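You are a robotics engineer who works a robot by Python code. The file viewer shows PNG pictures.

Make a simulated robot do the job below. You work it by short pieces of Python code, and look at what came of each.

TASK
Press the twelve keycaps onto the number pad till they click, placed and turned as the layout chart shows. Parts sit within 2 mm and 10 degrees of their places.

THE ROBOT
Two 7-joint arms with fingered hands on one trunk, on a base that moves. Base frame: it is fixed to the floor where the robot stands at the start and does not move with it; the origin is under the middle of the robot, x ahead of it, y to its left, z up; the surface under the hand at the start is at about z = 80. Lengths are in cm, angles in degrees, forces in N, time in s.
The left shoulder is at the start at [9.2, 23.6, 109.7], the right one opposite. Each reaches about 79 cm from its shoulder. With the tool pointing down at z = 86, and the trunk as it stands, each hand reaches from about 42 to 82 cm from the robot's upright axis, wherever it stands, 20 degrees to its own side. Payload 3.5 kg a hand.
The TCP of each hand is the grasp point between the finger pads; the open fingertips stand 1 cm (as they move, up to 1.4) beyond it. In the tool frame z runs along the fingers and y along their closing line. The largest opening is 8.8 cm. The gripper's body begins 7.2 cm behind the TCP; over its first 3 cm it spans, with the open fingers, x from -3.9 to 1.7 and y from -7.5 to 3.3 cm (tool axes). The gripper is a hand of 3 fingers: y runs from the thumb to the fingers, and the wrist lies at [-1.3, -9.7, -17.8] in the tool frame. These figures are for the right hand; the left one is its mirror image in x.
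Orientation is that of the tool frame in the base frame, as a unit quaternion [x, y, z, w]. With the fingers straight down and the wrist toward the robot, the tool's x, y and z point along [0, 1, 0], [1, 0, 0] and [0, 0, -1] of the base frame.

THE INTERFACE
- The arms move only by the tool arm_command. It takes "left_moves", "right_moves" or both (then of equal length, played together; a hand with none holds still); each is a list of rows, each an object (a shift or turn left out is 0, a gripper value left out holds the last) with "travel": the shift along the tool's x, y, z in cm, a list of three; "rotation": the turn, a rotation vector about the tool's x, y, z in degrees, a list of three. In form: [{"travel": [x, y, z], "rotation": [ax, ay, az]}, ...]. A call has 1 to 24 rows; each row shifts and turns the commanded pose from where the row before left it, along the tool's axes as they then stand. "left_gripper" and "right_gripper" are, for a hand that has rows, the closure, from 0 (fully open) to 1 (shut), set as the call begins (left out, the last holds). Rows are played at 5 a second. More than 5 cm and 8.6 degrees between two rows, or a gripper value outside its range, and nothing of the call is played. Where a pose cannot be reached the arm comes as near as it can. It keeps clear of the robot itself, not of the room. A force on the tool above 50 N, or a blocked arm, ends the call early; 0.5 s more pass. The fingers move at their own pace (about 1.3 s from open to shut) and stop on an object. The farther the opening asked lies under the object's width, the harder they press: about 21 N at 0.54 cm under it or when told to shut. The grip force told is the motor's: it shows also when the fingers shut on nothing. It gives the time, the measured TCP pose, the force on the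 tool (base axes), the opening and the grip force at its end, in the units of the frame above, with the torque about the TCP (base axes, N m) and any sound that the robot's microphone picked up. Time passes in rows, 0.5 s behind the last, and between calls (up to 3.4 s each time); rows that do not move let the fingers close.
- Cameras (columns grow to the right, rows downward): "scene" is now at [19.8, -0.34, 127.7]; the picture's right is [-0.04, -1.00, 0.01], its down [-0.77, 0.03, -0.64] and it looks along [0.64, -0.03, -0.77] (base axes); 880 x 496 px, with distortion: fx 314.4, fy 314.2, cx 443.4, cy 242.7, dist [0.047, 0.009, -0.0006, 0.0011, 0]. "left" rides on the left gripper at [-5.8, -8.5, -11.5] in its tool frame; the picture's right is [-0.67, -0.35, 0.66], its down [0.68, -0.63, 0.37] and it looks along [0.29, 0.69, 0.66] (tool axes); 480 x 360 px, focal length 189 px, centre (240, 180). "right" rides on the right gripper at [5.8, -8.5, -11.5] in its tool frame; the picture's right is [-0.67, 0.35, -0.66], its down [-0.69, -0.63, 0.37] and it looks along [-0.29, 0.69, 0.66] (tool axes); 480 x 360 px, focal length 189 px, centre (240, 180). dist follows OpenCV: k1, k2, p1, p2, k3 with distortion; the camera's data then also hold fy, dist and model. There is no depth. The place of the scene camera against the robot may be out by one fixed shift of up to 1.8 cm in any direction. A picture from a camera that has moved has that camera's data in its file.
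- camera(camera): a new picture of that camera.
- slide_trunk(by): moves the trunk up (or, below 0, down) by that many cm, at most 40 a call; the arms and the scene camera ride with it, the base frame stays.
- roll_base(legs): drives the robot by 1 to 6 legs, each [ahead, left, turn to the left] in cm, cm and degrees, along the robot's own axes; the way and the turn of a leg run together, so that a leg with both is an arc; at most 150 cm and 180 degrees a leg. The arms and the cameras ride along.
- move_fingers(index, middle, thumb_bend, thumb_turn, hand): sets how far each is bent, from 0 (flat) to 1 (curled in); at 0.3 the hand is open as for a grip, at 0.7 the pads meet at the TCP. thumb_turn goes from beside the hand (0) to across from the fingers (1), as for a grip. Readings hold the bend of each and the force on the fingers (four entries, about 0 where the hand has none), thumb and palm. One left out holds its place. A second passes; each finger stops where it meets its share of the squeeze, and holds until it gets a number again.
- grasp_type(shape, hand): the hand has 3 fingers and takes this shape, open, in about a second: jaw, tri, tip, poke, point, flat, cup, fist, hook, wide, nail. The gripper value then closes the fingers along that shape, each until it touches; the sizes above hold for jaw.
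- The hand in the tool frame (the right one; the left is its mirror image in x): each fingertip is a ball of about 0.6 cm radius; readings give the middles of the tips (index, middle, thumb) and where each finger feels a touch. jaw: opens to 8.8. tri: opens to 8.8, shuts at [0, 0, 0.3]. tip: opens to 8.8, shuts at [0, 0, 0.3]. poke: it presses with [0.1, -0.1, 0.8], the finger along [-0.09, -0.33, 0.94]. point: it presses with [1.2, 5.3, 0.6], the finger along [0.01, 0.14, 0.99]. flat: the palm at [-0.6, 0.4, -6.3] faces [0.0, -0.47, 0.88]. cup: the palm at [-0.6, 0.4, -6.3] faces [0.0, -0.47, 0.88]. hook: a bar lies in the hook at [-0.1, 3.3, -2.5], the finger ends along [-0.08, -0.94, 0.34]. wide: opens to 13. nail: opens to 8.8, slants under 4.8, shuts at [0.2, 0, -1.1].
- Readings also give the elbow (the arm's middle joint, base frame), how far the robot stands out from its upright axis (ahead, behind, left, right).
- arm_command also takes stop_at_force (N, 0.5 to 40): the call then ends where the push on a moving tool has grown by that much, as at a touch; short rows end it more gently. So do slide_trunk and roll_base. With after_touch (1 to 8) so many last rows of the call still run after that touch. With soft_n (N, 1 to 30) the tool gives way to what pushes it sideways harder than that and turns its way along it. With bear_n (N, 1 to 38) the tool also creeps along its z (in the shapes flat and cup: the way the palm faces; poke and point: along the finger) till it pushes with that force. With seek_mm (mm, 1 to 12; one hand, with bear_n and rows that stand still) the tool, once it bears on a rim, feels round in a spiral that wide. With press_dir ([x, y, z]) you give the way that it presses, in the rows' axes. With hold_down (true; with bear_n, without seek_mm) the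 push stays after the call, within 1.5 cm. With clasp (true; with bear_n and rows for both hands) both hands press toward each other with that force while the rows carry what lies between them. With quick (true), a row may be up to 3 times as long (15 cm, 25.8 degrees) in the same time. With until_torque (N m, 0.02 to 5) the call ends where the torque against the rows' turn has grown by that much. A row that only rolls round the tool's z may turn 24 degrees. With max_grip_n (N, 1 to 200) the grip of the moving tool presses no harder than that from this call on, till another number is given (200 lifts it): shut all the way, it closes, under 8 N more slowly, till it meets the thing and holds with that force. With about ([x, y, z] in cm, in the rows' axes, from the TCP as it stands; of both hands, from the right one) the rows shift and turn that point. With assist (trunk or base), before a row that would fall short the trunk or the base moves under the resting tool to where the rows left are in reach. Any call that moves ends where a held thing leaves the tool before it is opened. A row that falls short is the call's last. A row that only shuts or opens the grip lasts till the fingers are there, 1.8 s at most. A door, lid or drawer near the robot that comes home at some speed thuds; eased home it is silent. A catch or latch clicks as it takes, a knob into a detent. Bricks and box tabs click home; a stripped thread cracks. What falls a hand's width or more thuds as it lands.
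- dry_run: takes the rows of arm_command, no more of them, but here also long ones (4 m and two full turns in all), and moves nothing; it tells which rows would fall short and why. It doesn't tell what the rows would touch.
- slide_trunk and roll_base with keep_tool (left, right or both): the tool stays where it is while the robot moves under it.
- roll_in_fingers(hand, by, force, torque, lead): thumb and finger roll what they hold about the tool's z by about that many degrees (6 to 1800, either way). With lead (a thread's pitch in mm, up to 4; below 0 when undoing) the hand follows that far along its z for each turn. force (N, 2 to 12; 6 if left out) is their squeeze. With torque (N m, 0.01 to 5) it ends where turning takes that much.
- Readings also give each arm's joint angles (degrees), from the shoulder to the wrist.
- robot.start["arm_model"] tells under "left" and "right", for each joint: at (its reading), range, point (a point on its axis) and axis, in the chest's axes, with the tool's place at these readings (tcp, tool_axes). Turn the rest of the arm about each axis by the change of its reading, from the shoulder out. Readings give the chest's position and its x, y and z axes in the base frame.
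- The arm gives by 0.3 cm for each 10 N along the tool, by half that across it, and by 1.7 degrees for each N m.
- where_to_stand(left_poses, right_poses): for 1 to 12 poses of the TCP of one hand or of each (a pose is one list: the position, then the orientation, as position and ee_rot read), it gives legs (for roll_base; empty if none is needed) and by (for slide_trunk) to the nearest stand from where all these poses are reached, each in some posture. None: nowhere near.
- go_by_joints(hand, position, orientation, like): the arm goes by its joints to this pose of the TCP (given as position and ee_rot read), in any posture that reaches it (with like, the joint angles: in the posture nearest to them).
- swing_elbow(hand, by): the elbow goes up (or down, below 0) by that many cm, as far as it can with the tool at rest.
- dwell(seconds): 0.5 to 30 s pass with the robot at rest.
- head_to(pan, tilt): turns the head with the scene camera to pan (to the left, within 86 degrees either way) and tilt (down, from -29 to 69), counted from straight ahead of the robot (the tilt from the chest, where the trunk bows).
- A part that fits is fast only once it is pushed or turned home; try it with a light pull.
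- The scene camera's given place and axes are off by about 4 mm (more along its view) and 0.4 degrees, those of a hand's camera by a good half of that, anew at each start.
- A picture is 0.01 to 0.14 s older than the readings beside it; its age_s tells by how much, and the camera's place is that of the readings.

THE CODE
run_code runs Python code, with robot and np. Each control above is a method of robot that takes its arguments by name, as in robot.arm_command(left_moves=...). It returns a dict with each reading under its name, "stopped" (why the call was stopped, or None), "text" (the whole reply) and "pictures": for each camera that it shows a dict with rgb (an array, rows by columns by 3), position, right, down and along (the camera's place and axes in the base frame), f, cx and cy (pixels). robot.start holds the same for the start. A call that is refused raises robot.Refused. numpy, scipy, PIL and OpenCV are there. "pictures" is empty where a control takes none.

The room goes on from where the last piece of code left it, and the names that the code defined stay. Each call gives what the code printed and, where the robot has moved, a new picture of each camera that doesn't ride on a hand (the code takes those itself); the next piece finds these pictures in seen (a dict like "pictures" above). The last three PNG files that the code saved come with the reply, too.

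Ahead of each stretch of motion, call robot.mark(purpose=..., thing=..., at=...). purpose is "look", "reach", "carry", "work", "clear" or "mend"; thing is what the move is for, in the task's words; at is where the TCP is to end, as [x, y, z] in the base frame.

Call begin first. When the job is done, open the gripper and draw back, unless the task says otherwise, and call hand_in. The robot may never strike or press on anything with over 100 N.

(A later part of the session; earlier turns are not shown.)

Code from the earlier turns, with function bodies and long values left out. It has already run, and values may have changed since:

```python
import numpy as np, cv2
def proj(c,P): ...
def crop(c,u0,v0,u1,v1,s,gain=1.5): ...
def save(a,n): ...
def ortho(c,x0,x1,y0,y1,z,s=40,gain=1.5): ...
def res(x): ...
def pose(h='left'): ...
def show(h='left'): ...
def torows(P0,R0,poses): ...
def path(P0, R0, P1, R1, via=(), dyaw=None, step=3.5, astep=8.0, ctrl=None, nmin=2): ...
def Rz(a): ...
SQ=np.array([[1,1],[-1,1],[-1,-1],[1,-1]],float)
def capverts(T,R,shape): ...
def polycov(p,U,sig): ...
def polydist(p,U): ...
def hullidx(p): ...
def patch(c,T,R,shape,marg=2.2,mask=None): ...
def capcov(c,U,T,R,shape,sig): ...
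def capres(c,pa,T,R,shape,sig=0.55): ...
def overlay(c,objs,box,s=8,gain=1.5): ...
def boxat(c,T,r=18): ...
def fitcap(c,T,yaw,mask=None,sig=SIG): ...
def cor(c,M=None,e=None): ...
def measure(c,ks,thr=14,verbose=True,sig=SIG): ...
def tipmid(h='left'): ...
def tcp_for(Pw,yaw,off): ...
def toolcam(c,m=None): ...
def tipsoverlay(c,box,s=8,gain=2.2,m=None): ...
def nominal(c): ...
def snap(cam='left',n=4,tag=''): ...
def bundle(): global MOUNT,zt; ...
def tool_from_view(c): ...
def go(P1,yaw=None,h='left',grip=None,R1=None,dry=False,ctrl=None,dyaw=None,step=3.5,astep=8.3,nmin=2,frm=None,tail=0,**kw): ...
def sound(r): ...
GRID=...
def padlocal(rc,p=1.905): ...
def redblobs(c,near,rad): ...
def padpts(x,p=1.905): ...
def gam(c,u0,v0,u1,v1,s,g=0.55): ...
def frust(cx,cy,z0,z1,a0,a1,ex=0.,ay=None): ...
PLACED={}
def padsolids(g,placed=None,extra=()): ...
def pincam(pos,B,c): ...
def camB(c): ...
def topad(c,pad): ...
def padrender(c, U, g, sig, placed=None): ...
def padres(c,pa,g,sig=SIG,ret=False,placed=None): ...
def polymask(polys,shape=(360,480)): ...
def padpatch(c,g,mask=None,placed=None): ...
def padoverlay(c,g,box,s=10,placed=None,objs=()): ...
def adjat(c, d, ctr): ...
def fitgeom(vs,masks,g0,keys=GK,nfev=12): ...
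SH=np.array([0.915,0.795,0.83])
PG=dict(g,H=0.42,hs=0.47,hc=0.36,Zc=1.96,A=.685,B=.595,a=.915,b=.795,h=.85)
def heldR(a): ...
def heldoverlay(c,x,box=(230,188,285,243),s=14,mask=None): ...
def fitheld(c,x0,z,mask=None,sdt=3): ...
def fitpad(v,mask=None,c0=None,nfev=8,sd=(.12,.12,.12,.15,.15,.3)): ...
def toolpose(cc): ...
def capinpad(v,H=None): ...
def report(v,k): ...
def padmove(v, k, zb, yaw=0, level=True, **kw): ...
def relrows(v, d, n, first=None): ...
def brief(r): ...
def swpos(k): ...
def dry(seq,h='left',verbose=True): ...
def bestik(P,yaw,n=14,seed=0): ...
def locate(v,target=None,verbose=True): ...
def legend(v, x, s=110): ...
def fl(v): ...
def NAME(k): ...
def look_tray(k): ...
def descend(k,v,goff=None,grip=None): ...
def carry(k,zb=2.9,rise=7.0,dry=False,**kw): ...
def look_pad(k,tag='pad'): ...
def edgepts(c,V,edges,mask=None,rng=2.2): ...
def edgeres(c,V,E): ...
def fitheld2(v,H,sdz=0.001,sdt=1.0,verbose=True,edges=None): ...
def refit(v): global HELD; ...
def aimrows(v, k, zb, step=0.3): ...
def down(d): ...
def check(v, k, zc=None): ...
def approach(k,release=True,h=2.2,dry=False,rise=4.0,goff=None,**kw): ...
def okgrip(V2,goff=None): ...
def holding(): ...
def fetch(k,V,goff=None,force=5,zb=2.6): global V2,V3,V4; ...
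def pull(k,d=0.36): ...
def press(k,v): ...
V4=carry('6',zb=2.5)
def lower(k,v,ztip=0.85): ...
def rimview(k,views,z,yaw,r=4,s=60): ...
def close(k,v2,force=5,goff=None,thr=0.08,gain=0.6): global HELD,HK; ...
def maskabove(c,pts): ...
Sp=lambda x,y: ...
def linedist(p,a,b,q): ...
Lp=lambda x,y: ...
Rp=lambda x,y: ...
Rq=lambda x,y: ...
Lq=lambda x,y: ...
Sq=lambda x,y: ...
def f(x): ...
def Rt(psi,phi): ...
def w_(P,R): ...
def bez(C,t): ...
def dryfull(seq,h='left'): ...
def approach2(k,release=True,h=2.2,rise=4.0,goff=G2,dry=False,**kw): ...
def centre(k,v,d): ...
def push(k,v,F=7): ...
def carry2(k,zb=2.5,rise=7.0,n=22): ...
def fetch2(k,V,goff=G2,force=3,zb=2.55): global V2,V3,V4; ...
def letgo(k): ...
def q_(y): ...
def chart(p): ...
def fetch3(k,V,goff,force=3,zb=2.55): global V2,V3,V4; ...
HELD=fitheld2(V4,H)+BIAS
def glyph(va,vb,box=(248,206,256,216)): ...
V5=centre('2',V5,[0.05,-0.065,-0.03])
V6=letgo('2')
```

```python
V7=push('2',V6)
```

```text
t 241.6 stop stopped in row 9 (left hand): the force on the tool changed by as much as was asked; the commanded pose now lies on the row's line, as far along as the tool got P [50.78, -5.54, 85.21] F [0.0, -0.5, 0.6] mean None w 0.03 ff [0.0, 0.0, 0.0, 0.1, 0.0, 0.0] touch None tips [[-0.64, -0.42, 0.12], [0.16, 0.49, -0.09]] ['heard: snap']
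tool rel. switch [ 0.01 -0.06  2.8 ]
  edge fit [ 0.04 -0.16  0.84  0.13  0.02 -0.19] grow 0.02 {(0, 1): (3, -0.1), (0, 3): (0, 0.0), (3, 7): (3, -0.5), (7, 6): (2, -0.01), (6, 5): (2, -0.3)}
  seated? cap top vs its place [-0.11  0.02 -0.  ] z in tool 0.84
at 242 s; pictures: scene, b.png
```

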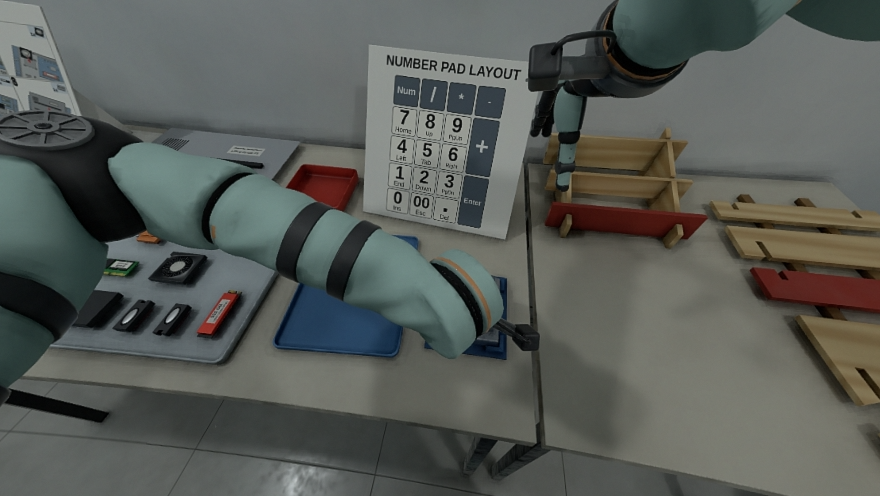

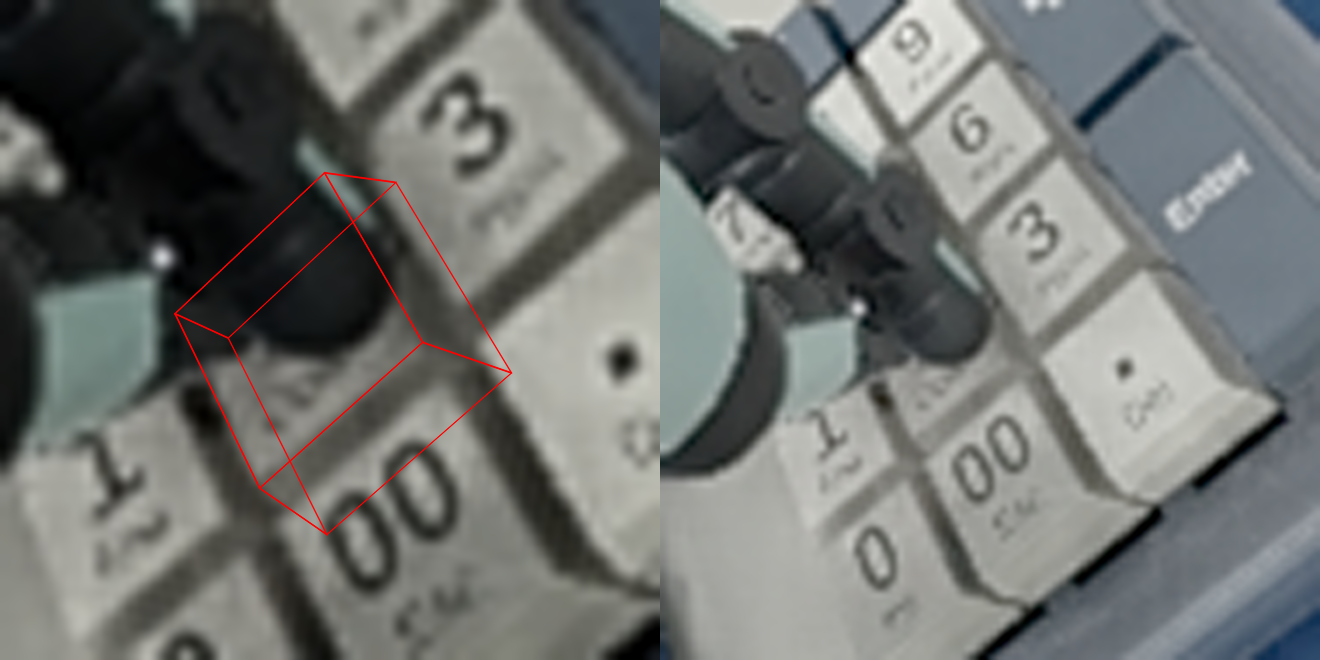

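```python
PLACED['2']=1
P0,R0=pose();END=np.array([52,14,100.])
robot.mark(purpose='clear',thing='number pad',at=fl(END))
r=go(P0+[0.6,4.5,3.0],-10,ctrl=[P0+[0,0,2.2]],step=1.6,tail=1);brief(r)
v=snap(tag='final',n=12);cc,d,e=fitpad(v);print(d.round(2),round(e,2))
p=proj(cc,[[6.5,4,2],[6.5,-6,2],[-5,4,0],[-5,-6,0]]);u0,v0=np.maximum(p.min(0).astype(int)-3,0);u1,v1=np.minimum(p.max(0).astype(int)+3,[480,360])
save(gam(v,u0,v0,u1,v1,5,0.8),'a.png')
o=ortho(cc,-4.5,6.5,-5.5,3.5,PG['Zc'],80,1.5).copy()
for k in GRID:
    c=padlocal(GRID[k])[:2]+SQ*SH[1];cv2.polylines(o,[np.int32(np.c_[(3.5-c[:,1])*80,(6.5-c[:,0])*80])],True,(255,0,0),1)
save(o,'b.png')
```

```text
t 243.0 stop None P [51.34, -0.68, 88.28] F [0.9, -0.5, 0.2] mean None w 0.03 ff [0.0, 0.0, 0.1, 0.0, 0.0, 0.0] touch None tips [[-0.55, -0.44, 0.14], [0.28, 0.32, -0.11]] []
[-0.03 -0.11 -0.01  0.07  0.19 -0.25] 0.29
at 243 s; pictures: scene, a.png, b.png
```

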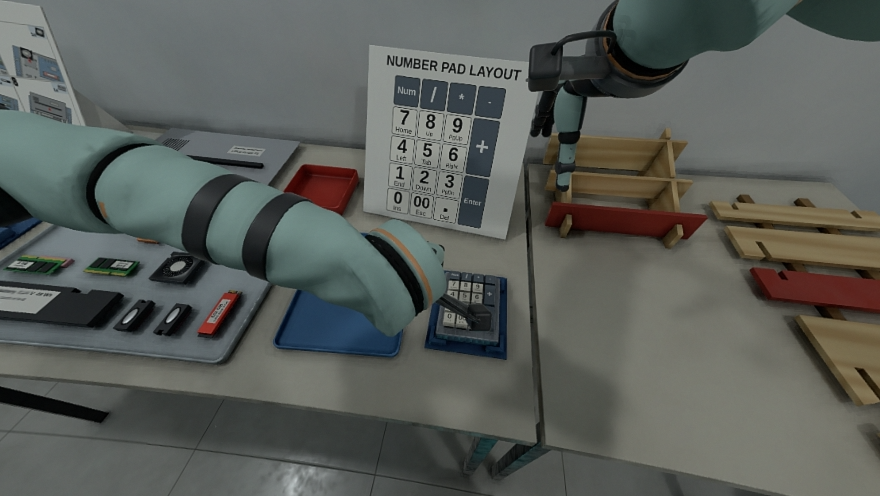

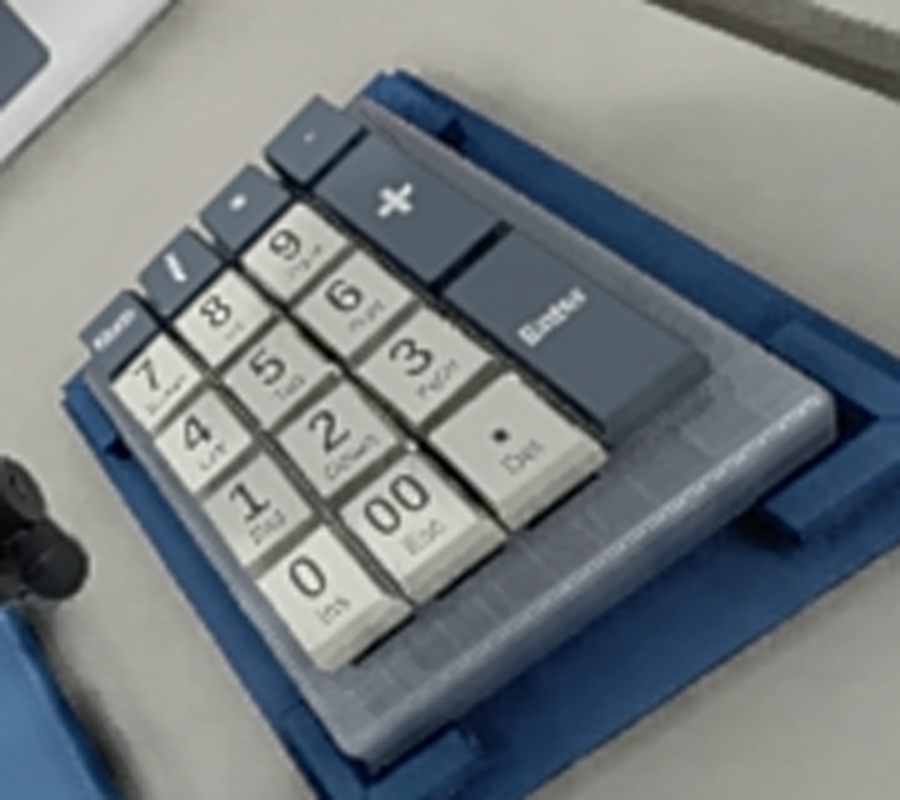

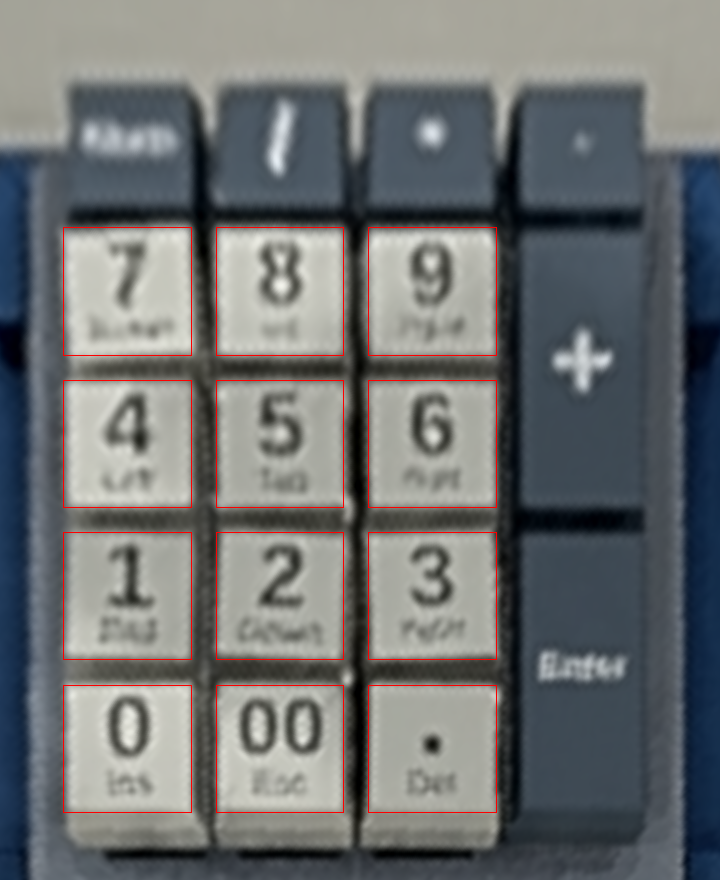

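```python
P0,R0=pose();END=np.array([53,22,100.])
robot.mark(purpose='clear',thing='number pad',at=fl(END))
t=go(END,-10,ctrl=[P0+[0,4,7]],step=3.5,dry=True)
if 'every row' in t['text']:
    r=go(END,-10,ctrl=[P0+[0,4,7]],step=3.5,grip=0.0,tail=1);brief(r)
s=snap('scene',n=8);save(crop(s,260,30,540,380,3,1.3),'a.png')
```

```text
10 every row is in reach
left fingertips at the last pose, as now bent (base frame): [[52.5, 21.3, 100.0], [52.9, 22.5, 105.0], [53.3, 22.0, 100.2]]
t 245.7 stop None P [52.77, 22.04, 99.98] F [0.6, -0.6, 0.8] mean None w 8.57 ff [0.0, 0.0, 0.0, 0.0, 0.0, 0.1] touch None tips [[0.03, 4.79, 0.14], [0.0, -4.99, 0.02]] []
at 246 s; pictures: scene, a.png
```

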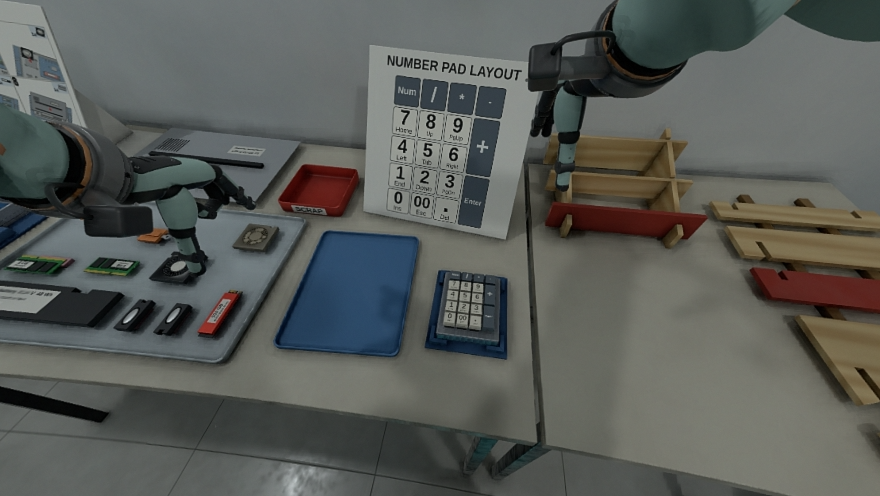

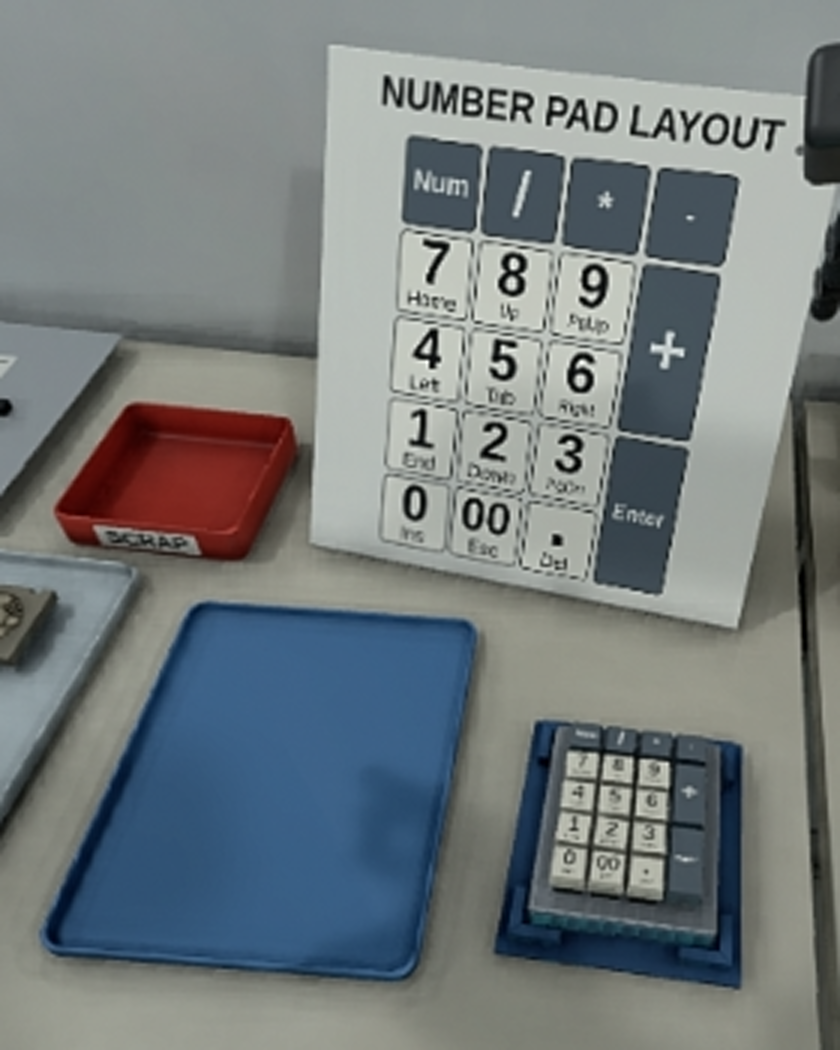

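Request:
hand_in()

```text
Handed in.
```

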